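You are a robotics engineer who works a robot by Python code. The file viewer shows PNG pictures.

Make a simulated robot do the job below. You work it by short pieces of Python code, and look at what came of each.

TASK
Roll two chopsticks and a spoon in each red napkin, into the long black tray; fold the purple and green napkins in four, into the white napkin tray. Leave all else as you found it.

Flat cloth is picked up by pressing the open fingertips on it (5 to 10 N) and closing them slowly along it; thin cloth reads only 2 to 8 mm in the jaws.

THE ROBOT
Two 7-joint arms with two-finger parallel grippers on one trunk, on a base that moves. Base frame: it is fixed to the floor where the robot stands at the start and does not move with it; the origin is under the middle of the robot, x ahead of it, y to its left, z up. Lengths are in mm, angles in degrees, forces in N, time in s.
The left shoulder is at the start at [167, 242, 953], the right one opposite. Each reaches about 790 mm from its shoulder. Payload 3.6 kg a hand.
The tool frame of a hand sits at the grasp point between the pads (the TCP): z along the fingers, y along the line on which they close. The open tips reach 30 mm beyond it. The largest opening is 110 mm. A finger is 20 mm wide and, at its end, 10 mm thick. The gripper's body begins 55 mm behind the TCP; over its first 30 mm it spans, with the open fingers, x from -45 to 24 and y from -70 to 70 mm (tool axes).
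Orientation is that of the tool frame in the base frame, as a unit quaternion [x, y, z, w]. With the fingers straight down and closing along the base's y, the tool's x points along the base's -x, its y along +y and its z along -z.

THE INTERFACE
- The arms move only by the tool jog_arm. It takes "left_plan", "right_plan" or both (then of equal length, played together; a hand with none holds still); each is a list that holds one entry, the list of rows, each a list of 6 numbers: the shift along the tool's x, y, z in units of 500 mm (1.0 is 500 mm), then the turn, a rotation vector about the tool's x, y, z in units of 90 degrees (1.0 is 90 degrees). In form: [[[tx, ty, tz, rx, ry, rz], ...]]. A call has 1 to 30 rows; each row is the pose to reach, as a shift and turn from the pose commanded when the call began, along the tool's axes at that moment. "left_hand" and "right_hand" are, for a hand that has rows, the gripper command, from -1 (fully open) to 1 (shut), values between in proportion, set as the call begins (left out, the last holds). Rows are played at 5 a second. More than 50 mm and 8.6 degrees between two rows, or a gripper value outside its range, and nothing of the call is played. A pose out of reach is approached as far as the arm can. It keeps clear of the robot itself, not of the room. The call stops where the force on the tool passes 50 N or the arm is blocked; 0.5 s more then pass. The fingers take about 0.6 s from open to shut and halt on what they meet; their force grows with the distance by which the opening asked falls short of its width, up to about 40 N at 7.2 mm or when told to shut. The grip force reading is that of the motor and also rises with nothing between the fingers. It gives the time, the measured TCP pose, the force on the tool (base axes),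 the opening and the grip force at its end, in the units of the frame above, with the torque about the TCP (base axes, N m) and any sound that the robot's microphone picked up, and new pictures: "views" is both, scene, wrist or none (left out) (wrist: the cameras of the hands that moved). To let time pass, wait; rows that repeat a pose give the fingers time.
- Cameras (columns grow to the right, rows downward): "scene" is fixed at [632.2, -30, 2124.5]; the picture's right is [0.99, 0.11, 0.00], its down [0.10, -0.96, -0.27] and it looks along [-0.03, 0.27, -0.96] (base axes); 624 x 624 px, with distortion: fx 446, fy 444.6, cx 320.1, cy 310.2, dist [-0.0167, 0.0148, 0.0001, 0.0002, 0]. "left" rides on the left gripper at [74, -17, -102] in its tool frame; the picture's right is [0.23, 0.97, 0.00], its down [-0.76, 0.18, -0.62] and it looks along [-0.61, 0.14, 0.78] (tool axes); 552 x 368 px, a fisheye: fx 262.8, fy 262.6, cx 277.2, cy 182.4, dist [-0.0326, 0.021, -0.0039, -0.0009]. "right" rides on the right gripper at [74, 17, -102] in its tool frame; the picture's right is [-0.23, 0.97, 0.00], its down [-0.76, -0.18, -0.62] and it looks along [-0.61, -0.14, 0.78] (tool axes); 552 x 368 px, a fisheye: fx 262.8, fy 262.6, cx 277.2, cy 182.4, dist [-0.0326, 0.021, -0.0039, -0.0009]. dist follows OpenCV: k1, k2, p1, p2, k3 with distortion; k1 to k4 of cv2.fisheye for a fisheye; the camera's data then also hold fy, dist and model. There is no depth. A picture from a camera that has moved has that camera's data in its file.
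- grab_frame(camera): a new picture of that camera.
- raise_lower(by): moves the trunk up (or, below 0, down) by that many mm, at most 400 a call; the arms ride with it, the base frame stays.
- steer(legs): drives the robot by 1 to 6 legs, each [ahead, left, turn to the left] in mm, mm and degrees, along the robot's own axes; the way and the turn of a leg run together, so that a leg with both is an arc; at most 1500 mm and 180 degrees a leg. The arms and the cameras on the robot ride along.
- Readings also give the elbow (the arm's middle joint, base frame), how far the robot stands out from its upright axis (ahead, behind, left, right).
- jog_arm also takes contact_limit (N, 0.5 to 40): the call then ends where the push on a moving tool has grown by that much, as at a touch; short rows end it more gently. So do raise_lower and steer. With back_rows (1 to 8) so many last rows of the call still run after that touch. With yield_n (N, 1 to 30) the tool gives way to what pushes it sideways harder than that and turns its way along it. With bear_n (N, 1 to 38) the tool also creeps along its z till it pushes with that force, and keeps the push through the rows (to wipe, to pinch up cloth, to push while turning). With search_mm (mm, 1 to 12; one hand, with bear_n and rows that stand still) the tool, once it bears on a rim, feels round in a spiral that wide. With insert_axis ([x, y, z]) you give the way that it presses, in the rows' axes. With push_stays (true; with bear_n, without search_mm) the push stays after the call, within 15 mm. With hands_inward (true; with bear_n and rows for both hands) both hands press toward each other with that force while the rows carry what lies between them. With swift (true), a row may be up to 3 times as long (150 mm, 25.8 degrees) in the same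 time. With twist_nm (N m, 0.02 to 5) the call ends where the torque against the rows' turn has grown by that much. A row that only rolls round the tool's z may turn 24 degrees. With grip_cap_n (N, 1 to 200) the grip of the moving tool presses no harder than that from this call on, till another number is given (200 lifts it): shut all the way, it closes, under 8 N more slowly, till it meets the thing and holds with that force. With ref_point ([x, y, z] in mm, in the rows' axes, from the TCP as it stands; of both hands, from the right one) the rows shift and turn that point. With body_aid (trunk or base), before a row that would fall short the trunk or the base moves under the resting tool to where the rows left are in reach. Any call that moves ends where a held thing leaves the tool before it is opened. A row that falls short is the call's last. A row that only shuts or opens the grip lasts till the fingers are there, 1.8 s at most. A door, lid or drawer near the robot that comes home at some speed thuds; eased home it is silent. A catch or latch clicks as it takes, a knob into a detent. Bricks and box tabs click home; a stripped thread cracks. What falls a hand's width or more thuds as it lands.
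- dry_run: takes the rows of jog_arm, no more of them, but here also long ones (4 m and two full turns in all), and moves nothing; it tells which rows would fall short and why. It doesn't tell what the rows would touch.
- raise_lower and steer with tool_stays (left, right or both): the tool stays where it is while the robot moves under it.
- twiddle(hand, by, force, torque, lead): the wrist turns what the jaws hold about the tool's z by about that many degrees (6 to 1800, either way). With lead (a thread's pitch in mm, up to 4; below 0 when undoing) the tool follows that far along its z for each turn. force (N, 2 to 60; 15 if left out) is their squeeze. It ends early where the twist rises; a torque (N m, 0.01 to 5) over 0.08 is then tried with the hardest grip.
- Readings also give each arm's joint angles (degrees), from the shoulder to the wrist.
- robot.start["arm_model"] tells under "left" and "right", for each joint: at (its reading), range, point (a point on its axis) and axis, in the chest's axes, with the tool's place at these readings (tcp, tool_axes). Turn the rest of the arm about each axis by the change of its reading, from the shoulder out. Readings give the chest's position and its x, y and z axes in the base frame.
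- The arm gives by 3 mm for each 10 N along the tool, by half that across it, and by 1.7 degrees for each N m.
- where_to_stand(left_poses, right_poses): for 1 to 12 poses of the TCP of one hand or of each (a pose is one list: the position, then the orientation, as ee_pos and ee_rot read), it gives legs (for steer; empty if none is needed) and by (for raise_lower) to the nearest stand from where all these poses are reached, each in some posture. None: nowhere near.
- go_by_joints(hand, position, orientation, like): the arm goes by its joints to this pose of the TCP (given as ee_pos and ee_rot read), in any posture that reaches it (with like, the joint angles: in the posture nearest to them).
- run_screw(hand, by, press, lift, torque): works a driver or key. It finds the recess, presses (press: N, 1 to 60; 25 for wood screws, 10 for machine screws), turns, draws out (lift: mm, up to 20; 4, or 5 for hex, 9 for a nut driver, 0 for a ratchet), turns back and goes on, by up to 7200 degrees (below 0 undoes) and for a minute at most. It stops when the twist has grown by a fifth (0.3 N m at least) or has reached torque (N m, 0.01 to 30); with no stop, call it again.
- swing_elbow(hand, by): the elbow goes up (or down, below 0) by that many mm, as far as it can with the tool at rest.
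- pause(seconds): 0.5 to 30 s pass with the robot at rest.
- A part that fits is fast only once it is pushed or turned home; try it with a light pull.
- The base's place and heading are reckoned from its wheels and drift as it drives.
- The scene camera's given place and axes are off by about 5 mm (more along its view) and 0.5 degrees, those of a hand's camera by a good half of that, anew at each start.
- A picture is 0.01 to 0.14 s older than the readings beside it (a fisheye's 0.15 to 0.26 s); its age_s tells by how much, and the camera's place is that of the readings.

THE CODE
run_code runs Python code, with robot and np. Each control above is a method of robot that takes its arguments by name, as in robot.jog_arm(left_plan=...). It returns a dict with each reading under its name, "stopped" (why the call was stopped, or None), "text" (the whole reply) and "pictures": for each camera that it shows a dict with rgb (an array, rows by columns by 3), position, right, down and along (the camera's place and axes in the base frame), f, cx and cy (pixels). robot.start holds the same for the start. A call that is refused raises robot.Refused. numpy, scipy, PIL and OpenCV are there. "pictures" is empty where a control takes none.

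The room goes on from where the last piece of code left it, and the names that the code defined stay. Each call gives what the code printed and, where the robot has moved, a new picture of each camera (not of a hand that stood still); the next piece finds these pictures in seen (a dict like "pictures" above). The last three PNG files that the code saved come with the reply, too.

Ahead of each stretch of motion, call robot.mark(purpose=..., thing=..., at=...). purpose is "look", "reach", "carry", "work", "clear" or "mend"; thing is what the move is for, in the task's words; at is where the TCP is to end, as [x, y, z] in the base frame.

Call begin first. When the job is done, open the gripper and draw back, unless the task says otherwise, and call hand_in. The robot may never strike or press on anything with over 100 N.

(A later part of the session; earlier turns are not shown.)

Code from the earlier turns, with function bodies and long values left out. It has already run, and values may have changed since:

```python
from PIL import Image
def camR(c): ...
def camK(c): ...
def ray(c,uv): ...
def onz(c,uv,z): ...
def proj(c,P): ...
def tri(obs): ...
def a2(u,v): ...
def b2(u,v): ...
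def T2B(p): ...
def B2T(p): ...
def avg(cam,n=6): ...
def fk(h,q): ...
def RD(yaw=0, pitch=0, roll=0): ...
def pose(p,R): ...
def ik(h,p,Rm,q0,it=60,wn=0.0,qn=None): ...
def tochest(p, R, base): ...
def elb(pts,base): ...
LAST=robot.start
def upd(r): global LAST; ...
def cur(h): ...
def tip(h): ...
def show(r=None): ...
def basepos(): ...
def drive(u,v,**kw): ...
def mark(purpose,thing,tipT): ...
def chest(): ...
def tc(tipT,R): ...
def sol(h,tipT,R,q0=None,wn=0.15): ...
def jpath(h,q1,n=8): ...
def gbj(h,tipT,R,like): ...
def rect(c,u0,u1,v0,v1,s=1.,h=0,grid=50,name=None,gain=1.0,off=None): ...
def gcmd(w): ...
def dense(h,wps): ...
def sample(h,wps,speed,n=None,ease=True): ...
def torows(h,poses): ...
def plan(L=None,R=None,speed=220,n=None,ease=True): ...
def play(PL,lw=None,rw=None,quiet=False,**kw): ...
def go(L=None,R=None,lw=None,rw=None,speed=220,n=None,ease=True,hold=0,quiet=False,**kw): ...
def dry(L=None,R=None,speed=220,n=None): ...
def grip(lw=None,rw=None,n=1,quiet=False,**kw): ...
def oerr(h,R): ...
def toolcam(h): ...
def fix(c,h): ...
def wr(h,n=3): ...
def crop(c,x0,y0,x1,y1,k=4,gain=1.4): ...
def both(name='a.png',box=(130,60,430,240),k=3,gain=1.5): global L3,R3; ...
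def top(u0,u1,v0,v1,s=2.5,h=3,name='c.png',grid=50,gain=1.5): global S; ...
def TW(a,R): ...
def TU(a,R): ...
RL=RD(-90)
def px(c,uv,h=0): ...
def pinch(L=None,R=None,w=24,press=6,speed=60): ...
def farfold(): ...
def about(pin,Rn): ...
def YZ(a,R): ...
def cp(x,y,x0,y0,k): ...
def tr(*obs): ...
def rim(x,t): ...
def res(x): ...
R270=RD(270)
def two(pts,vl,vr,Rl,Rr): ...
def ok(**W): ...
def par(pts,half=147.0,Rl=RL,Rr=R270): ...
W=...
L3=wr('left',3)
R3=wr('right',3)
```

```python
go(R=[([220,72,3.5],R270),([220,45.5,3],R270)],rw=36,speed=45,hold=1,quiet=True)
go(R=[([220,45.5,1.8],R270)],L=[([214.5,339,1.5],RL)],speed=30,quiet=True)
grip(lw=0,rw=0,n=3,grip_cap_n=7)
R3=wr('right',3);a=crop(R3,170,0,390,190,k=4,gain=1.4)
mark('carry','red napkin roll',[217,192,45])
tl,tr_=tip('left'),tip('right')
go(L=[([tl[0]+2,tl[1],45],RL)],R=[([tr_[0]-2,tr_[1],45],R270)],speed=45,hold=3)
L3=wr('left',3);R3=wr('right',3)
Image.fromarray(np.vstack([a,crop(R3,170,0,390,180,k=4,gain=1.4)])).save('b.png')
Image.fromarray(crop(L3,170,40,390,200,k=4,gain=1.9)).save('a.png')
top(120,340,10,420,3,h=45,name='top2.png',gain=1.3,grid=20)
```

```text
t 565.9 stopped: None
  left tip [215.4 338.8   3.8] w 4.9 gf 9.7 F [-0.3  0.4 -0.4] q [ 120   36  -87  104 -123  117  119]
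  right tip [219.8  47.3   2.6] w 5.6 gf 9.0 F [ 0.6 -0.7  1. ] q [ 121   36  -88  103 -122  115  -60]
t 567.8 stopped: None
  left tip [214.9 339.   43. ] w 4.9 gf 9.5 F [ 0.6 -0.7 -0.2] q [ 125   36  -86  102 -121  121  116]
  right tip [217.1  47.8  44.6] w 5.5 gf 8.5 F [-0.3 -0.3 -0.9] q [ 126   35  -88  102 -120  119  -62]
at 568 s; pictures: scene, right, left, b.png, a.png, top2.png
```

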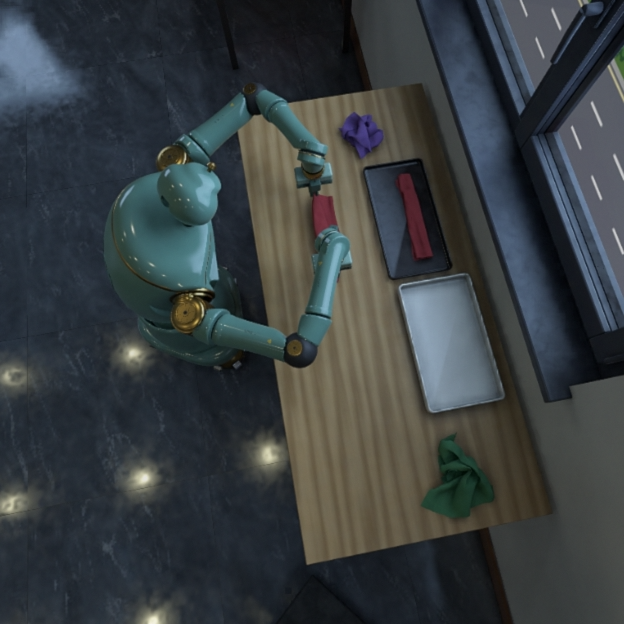

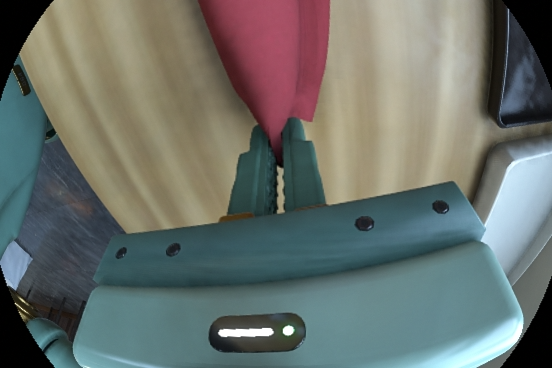

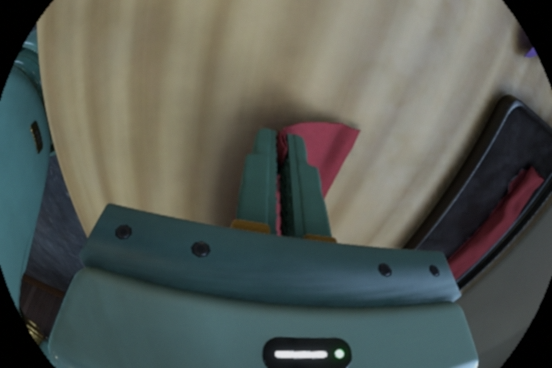

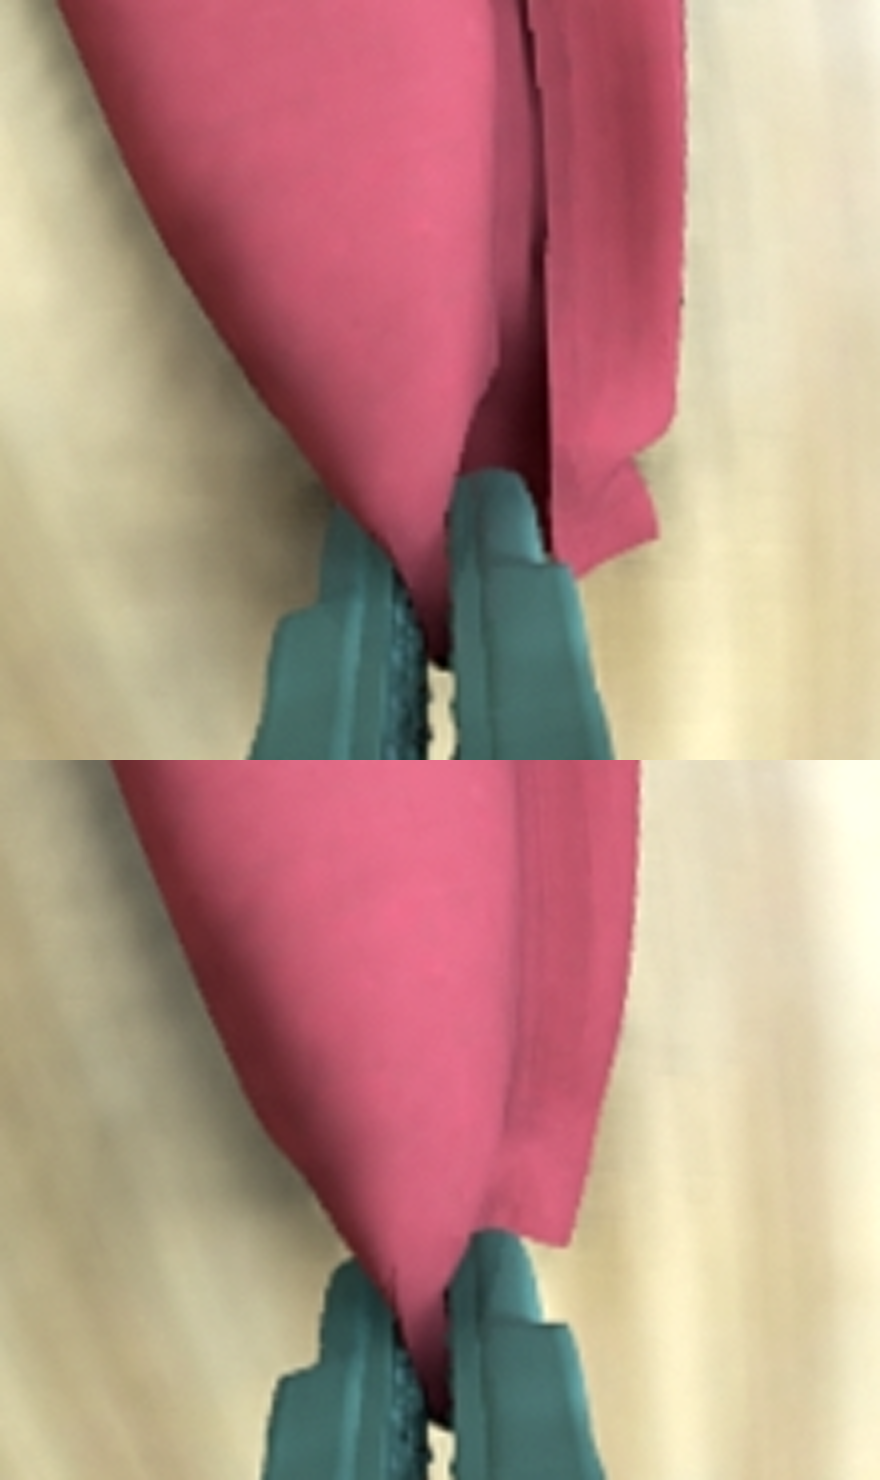

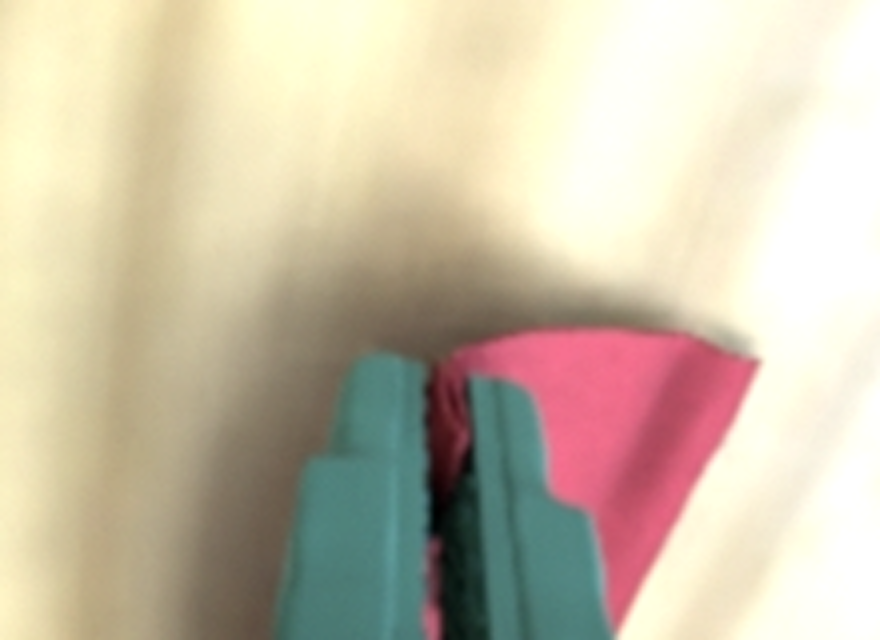

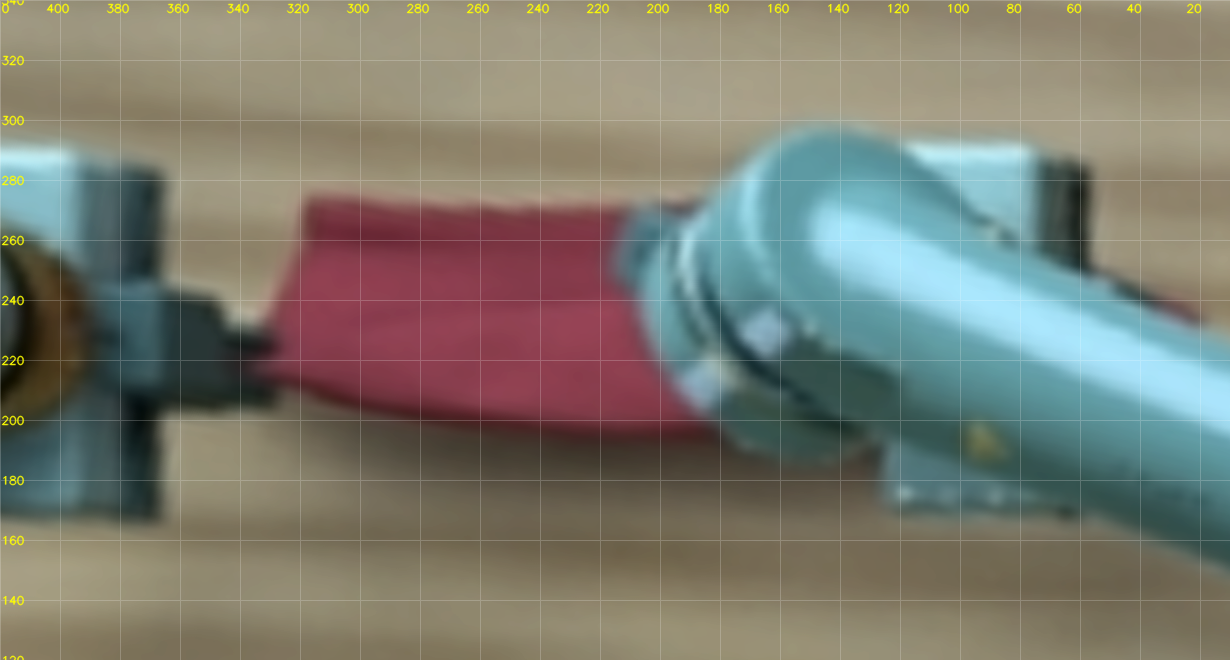

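```python
mark('carry','red napkin roll',[330,220,100])
half=145.2
W=par([(230,193,85,0),(262,193,100,0)],half=half)
if ok(**W):
    go(**W,speed=100,quiet=True)
    drive(-280,216);show();print(basepos())
    L3=wr('left',4);R3=wr('right',4)
    Image.fromarray(np.hstack([rect(L3,380,640,300,460,3,h=19,grid=20,gain=2.0),rect(R3,380,640,-20,140,3,h=19,grid=20,gain=1.6)])).save('a.png')
    Image.fromarray(np.vstack([crop(L3,170,40,390,200,k=4,gain=1.9),crop(R3,170,0,390,160,k=4,gain=1.5)])).save('b.png')
```

```text
3 every row is in reach
t 572.3 stopped: None
  left tip [339.6 363.1 101.5] w 4.9 gf 9.4 F [ 0.3  0.6 -0.7] q [ 133   29  -89   85 -119  126  103]
  right tip [338.1  71.7  99.2] w 5.5 gf 8.4 F [ 0.1 -0.  -0.7] q [ 134   29  -91   86 -117  124  -75]
(array([-279.4,  213.3]), np.float64(0.0))
at 572 s; pictures: scene, right, left, a.png, b.png
```

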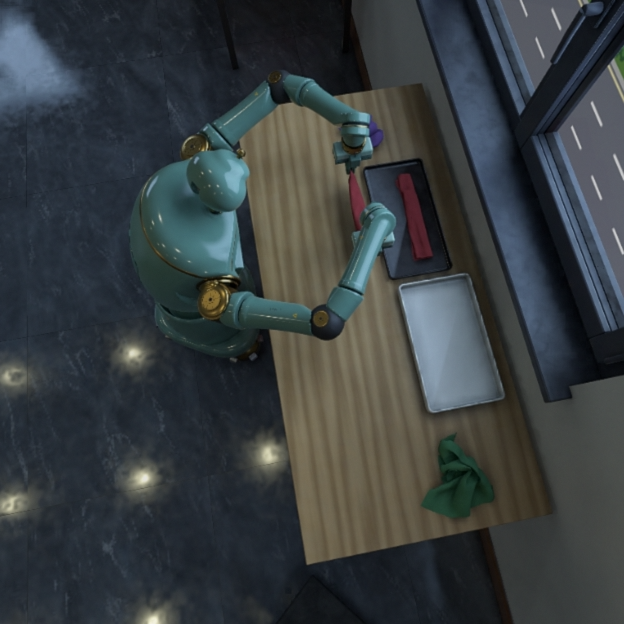

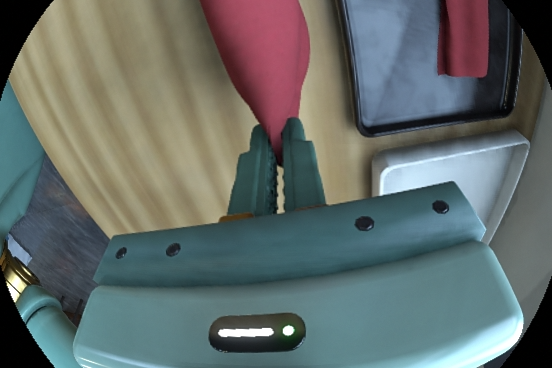

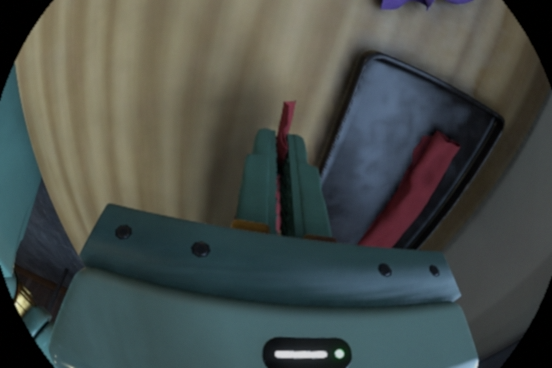

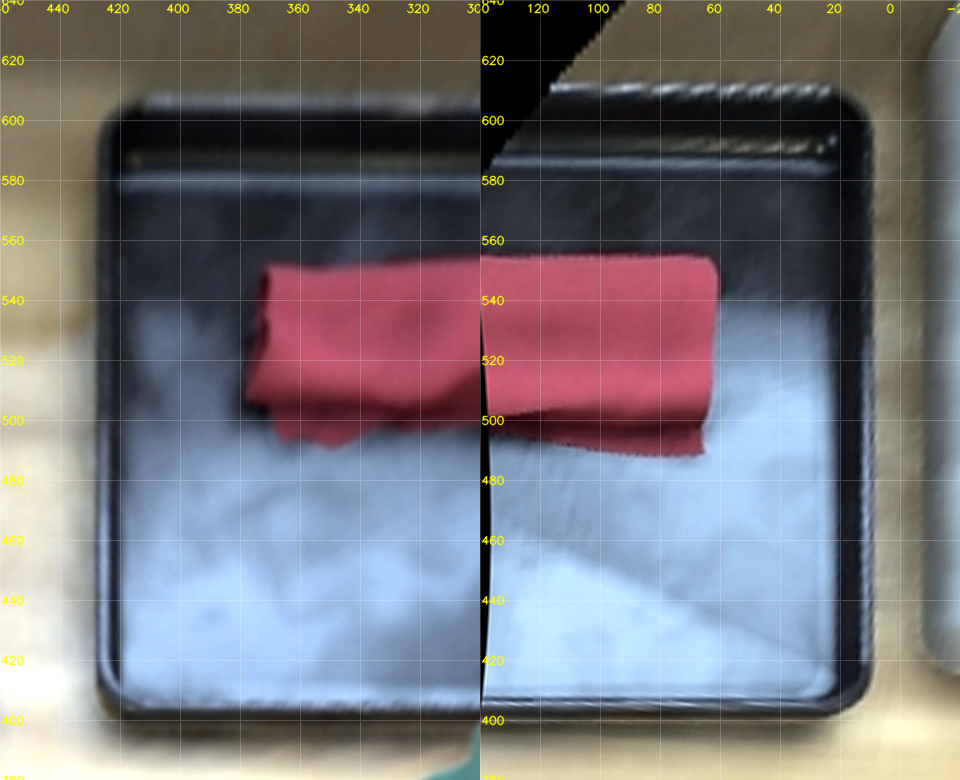

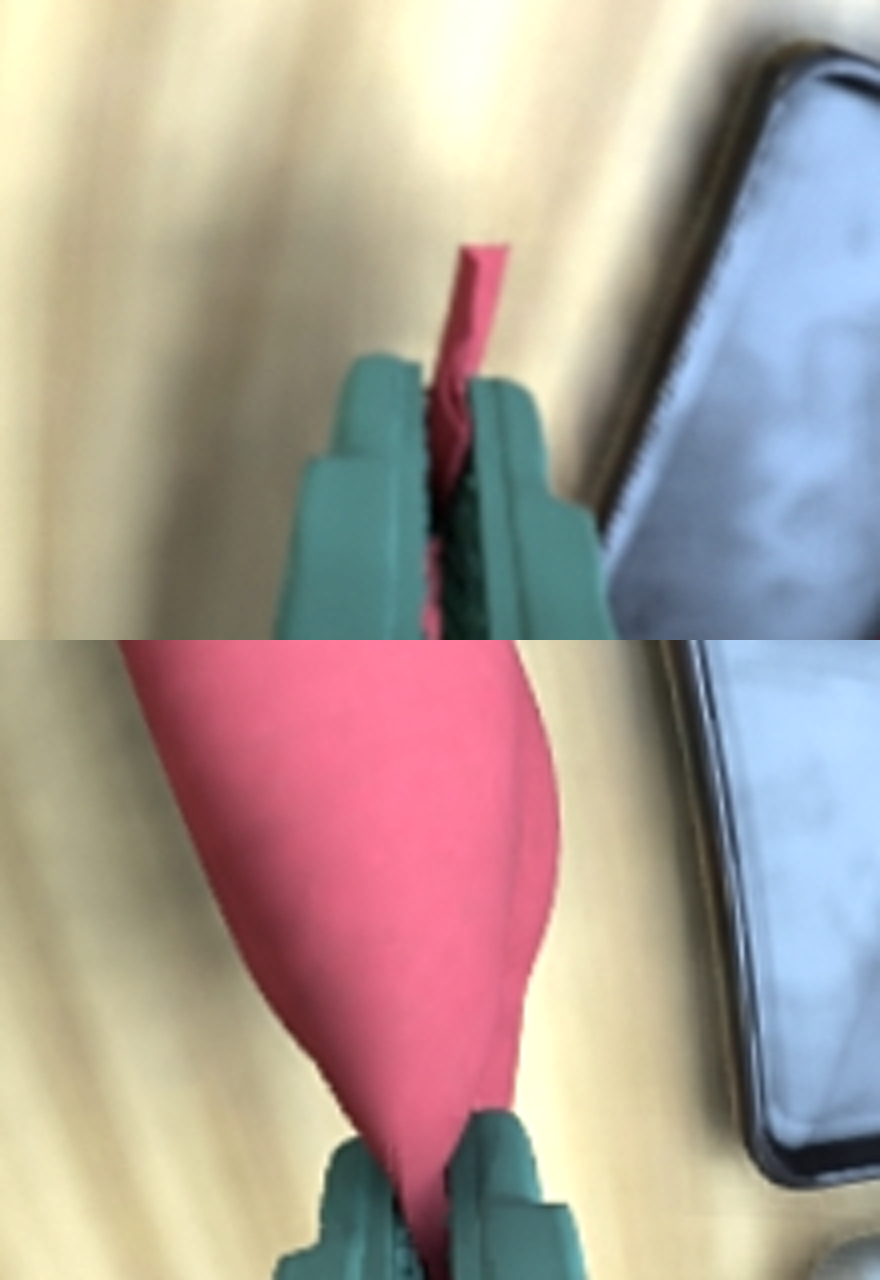

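```python
mark('carry','red napkin roll',[476,218,20])
W=par([(366,218,62,0),(392,218,41,0),(425,218,35,2),(450,218,26,9),(476,218,21,22)],half=half)
if ok(**W):
    go(**W,speed=60,hold=2)
    both('a.png',box=(130,0,430,220),k=3,gain=1.7)
    top(360,640,-20,460,2.4,h=12,name='top2.png',gain=1.9)
```

```text
7 every row is in reach
t 575.9 stopped: None
  left tip [476.6 363.6  21.6] w 4.8 gf 9.6 F [-0.  -0.7 -0.2] q [ 120   24  -88   74 -133   97  110]
  right tip [474.8  71.5  21.9] w 5.5 gf 8.7 F [ 0.7 -0.6 -0.4] q [ 122   25  -91   75 -130   95  -67]
at 576 s; pictures: scene, right, left, a.png, top2.png
```

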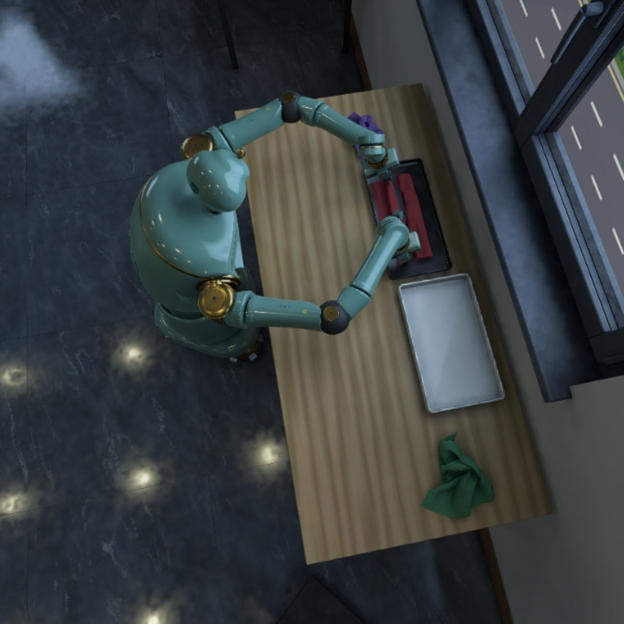

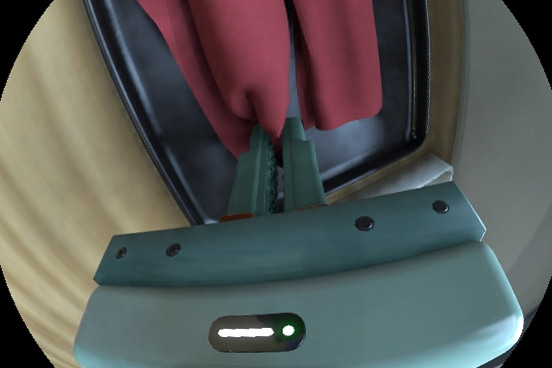

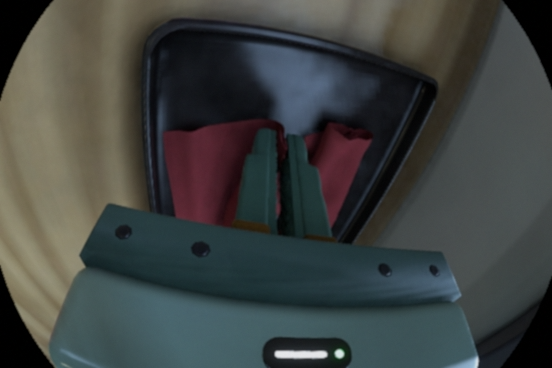

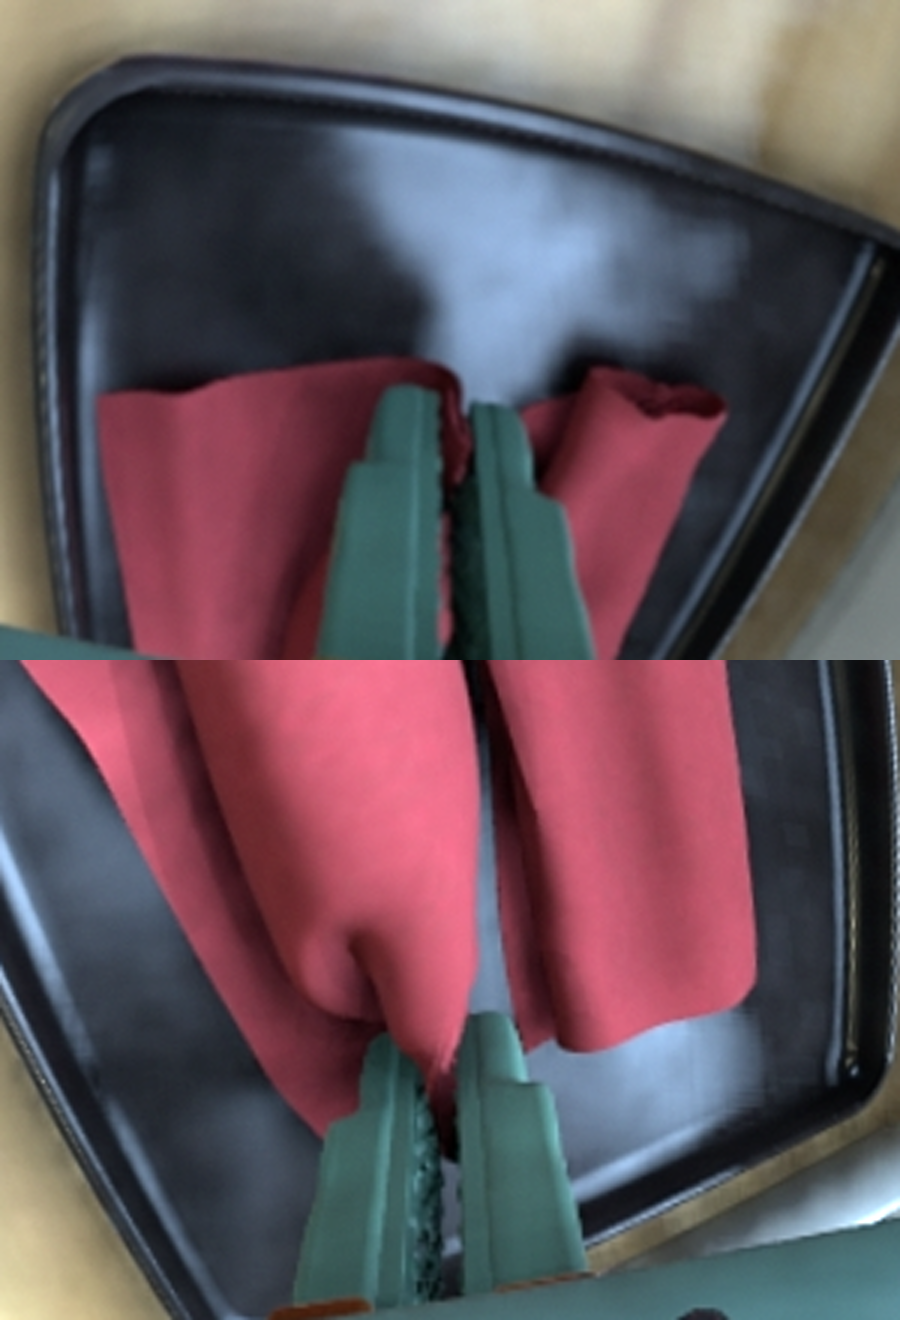

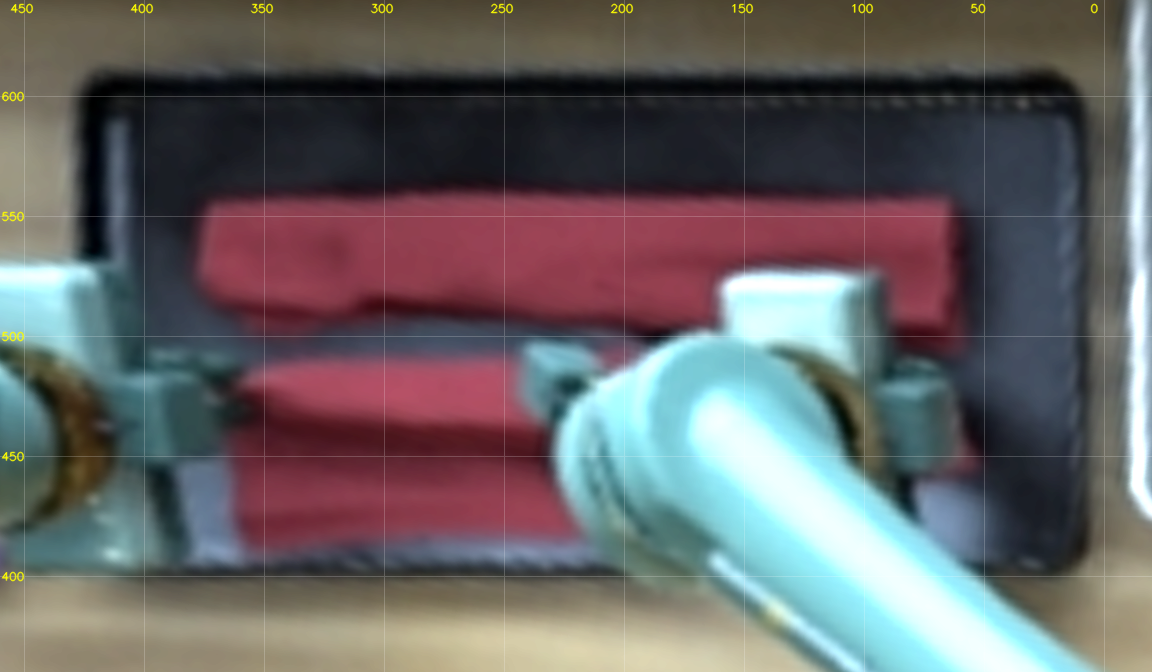

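```python
W=par([(478,217.5,15.5,24)],half=half+0.5)
go(**W,speed=30,quiet=True)
grip(lw=20,rw=20,n=2)
mark('clear','red napkin roll',[482,218,48])
go(L=[([474,363,40],TW(22,RL)),([482,335,50],TW(18,RL))],R=[([474,72,40],TW(22,R270)),([482,84,50],TW(18,R270))],speed=80)
both('a.png',box=(130,0,430,220),k=3,gain=1.7)
Image.fromarray(np.hstack([rect(L3,390,550,270,400,4.5,h=12,grid=10,gain=2.3),rect(R3,390,550,30,160,4.5,h=12,grid=10,gain=1.8)])).save('b.png')
```

```text
t 578.7 stopped: None
  left tip [477.6 362.6  15.2] w 19.9 gf 0.1 F [-0.8 -0.4 -0.7] q [ 118   26  -88   77 -135   95  113]
  right tip [479.7  74.   15.1] w 20.2 gf 0.0 F [-0.4  0.3 -0.2] q [ 120   25  -91   76 -132   93  -65]
t 580.2 stopped: None
  left tip [481.6 334.3  51.4] w 19.9 gf 0.0 F [0.5 0.4 0.3] q [ 124   17  -88   62 -129  103  103]
  right tip [480.   84.2  49.2] w 20.2 gf 0.0 F [-0.3 -0.4  0.2] q [ 125   20  -91   65 -126  100  -75]
at 580 s; pictures: scene, right, left, a.png, b.png
```

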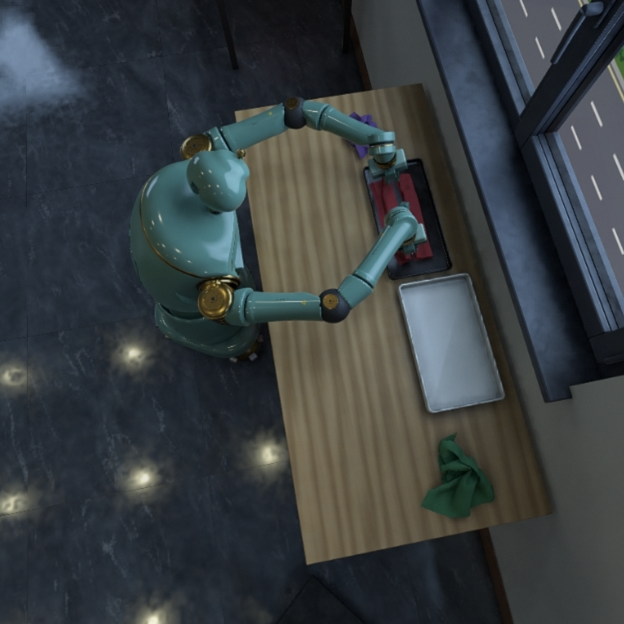

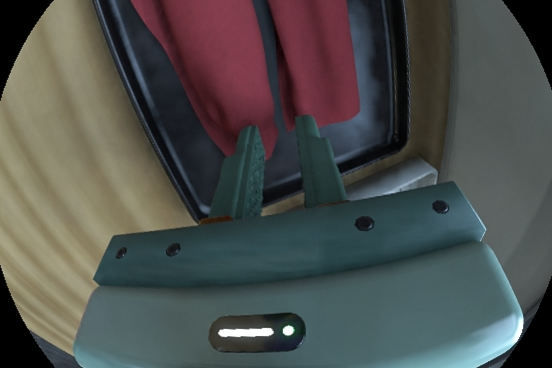

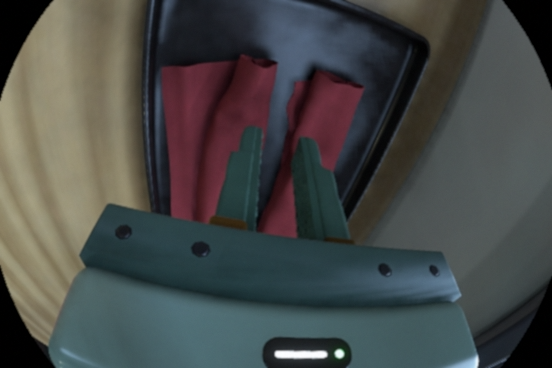

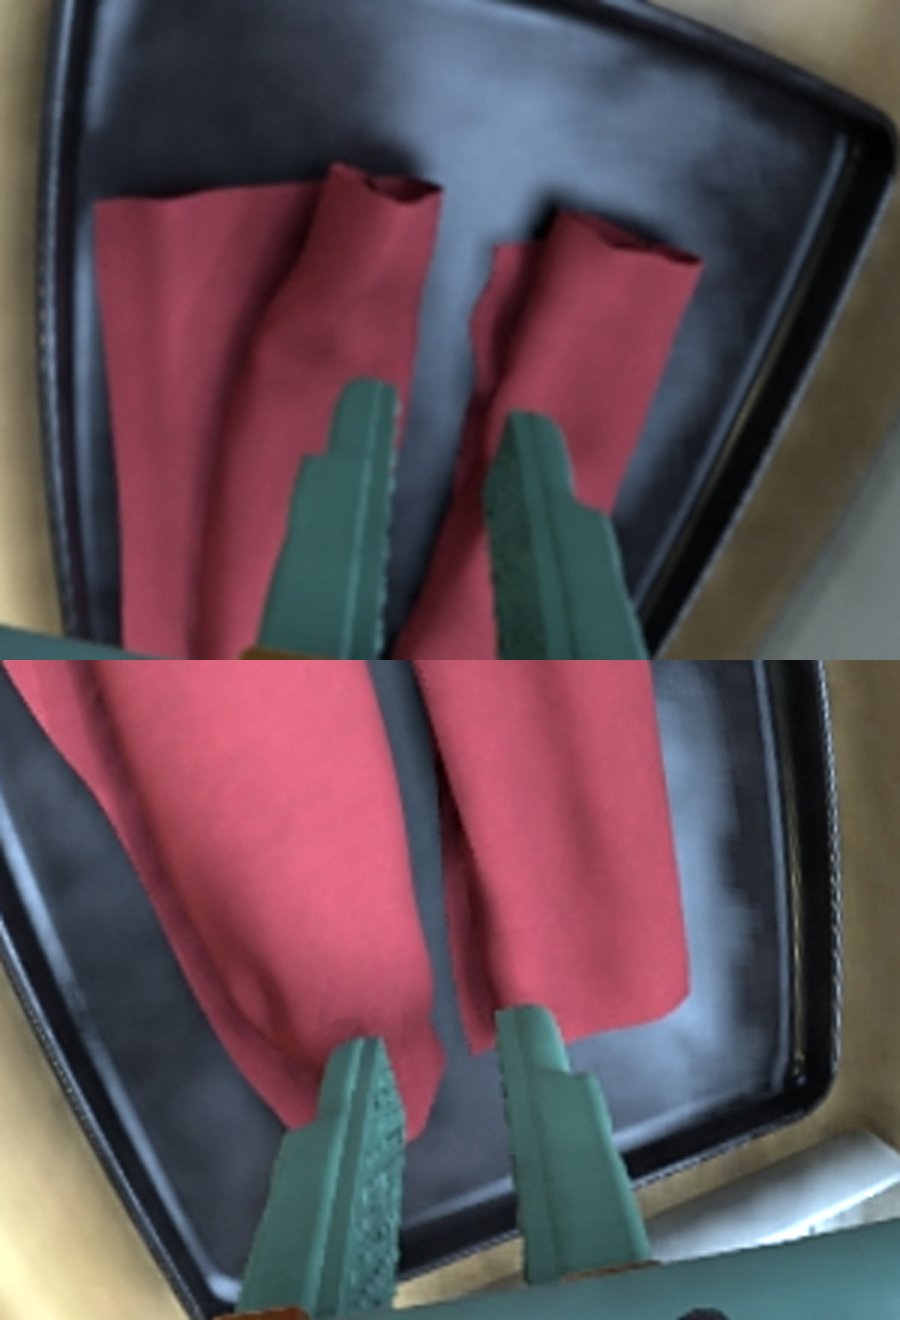

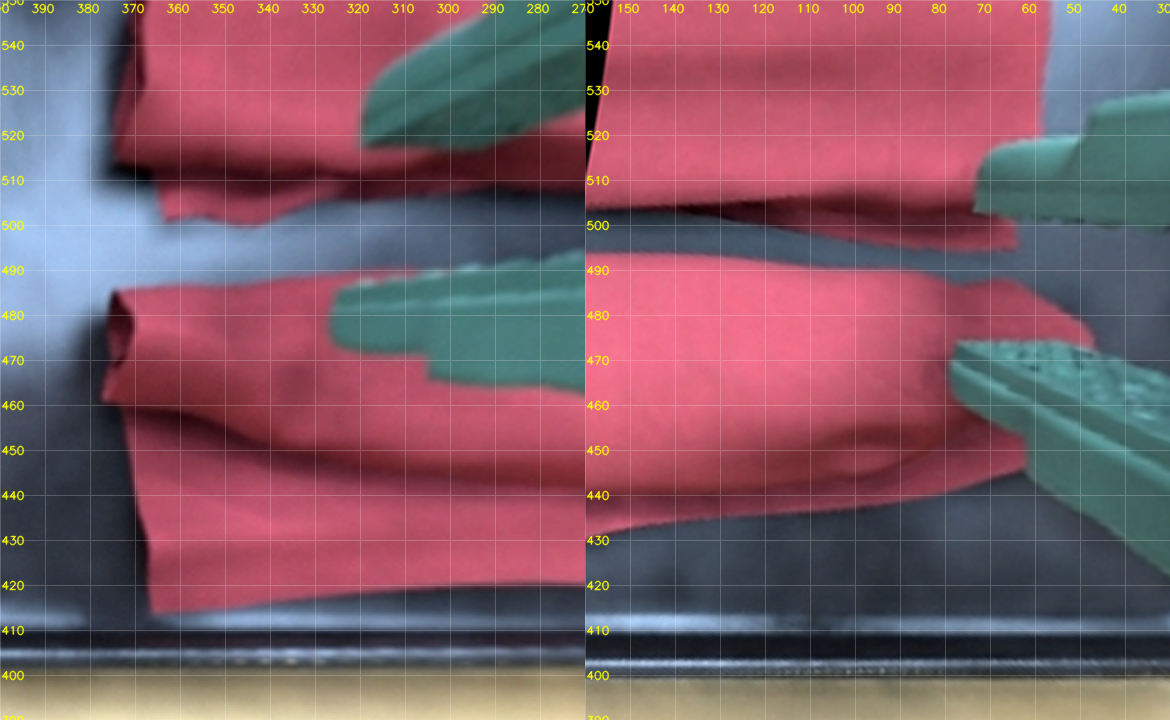

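```python
mark('work','red napkin roll',[443,343,15])
Rl18=TW(18,RL)
go(L=[([492,343,34],Rl18)],R=[([470,70,75],TW(14,R270))],lw=0,grip_cap_n=10,speed=60,hold=1,quiet=True)
go(L=[([491,343,16],Rl18)],speed=30,contact_limit=2)
go(L=[([443,343,14.5],Rl18)],speed=25,ease=False)
go(L=[([445,343,48],Rl18)],speed=70,quiet=True)
both('a.png',box=(130,0,430,220),k=3,gain=1.7)
top(360,640,-20,460,2.4,h=12,name='top2.png',gain=1.9)
```

```text
t 582.5 stopped: None
  left tip [491.  343.3  18.6] w 0.1 gf 11.5 F [-0.3 -0.2  1.6] q [ 120   17  -89   61 -130   99  104]
  right tip [471.   67.2  76.2] w 20.2 gf 0.0 F [-0.2 -0.2 -0.3] q [ 129   19  -93   61 -122  106  -82]
t 584.8 stopped: None
  left tip [443.9 345.4  14.3] w 0.1 gf 10.9 F [0.2 0.4 0.7] q [ 120   25  -88   79 -132  101  113]
  right tip [470.8  67.1  76.3] w 20.2 gf 0.1 F [ 0.4 -0.1 -0.1] q [ 129   19  -93   61 -122  106  -82]
at 586 s; pictures: scene, right, left, a.png, top2.png
```

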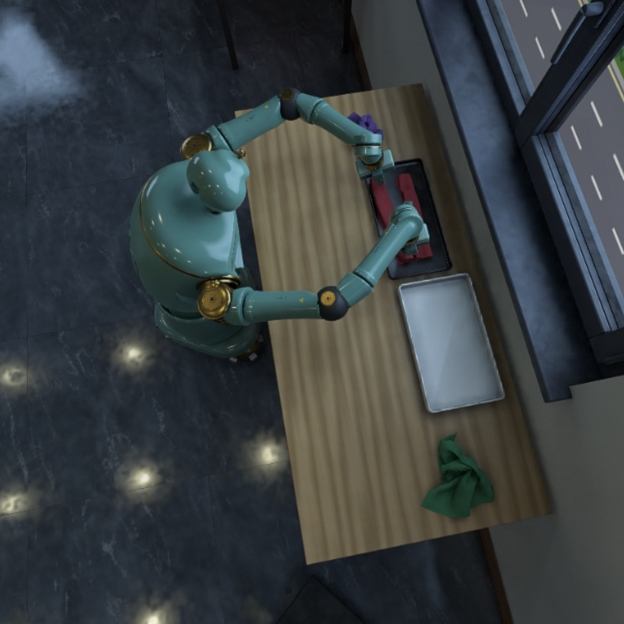

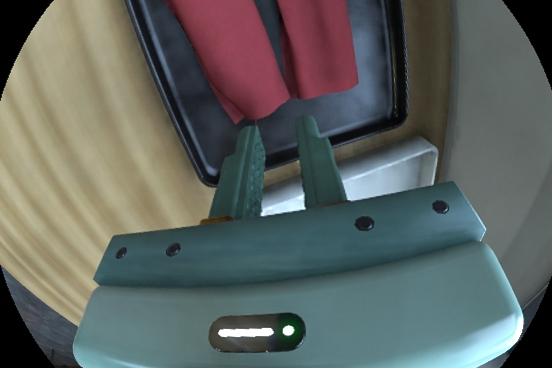

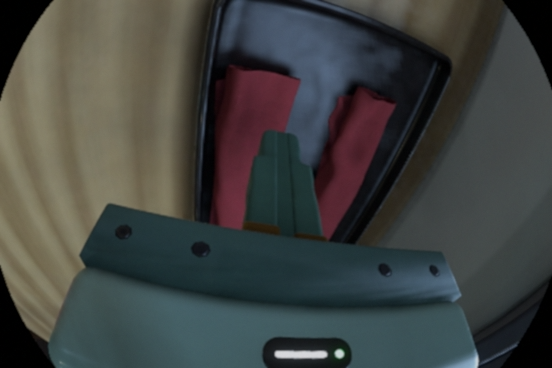

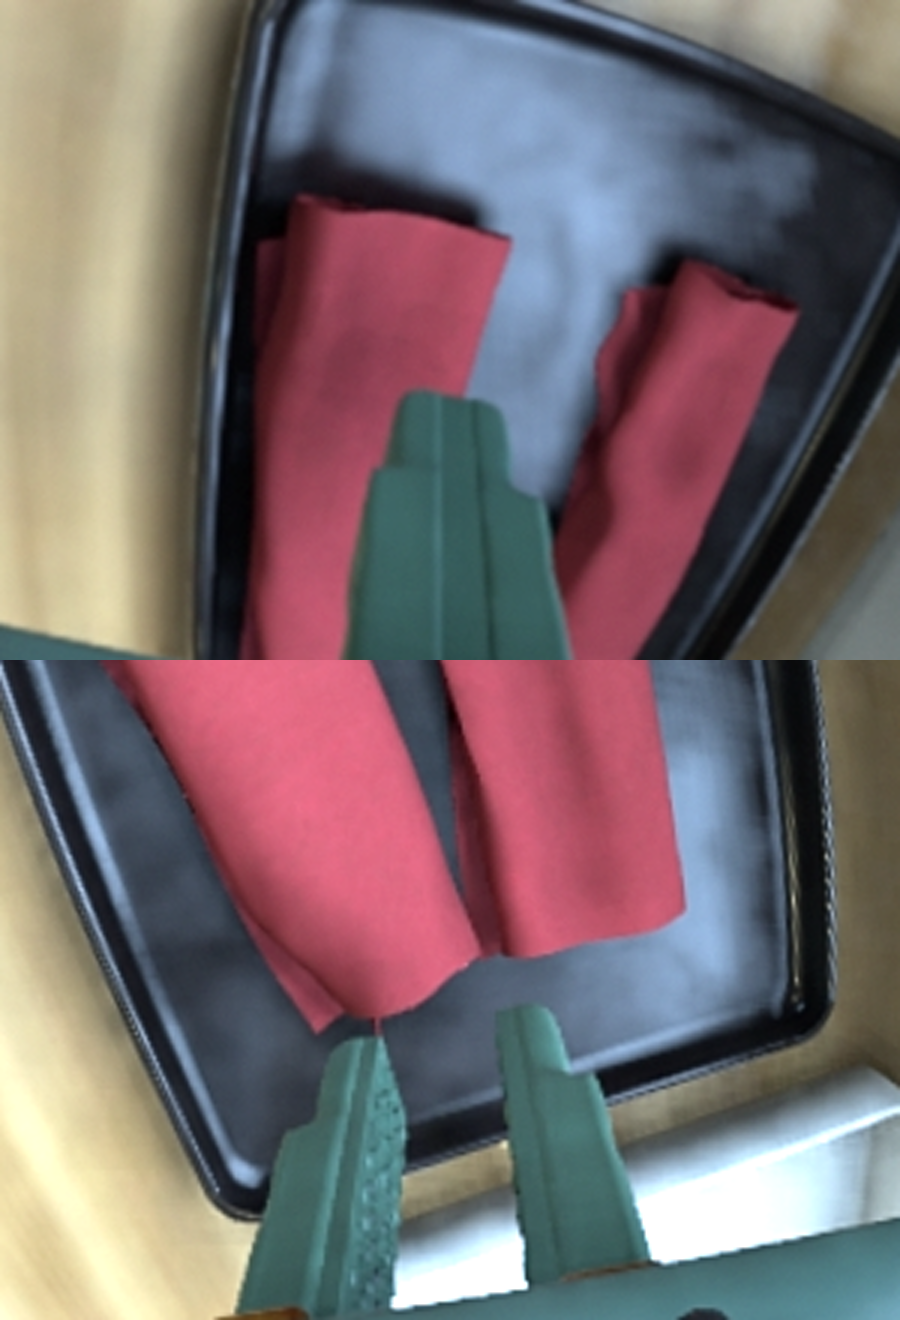

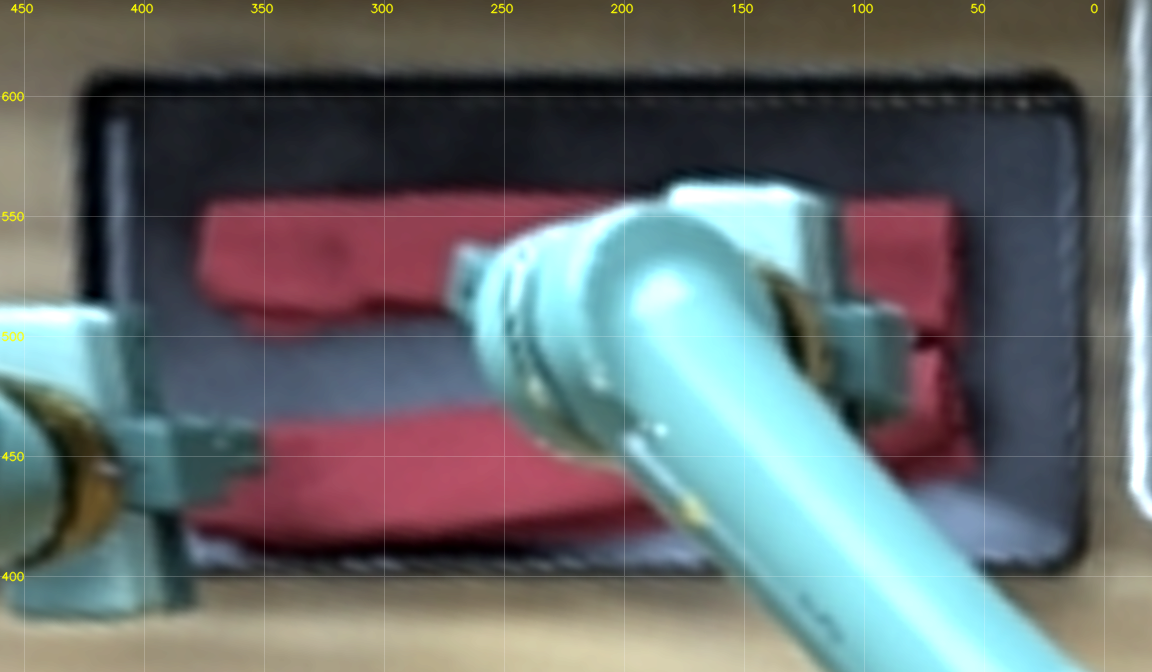

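```python
mark('reach','purple napkin',[420,540,130])
W=dict(L=[([440,400,100],TW(10,RL)),([425,560,130],RL)],R=[([420,60,105],TW(8,R270)),([280,60,110],R270)])
if ok(**W):
    go(**W,lw=26,speed=220)
    L3=wr('left',8)
    rect(L3,320,540,430,700,4.2,h=12,grid=20,gain=2.2,name='a.png')
    Image.fromarray(crop(L3,160,0,420,200,k=4,gain=2.2)).save('b.png')
    top(300,680,-20,720,1.9,h=10,name='top2.png',gain=1.7)
```

```text
7 every row is in reach
t 587.9 stopped: None
  left tip [424.9 561.8 131.7] w 26.2 gf 0.0 F [-1.2  0.2  0. ] q [ 140   32 -106   46 -120  129   56]
  right tip [282.5  59.6 108.7] w 20.2 gf 0.0 F [ 0.4 -0.  -0.4] q [ 136   36  -88  101 -115  125  -68]
at 588 s; pictures: scene, right, left, a.png, b.png, top2.png
```

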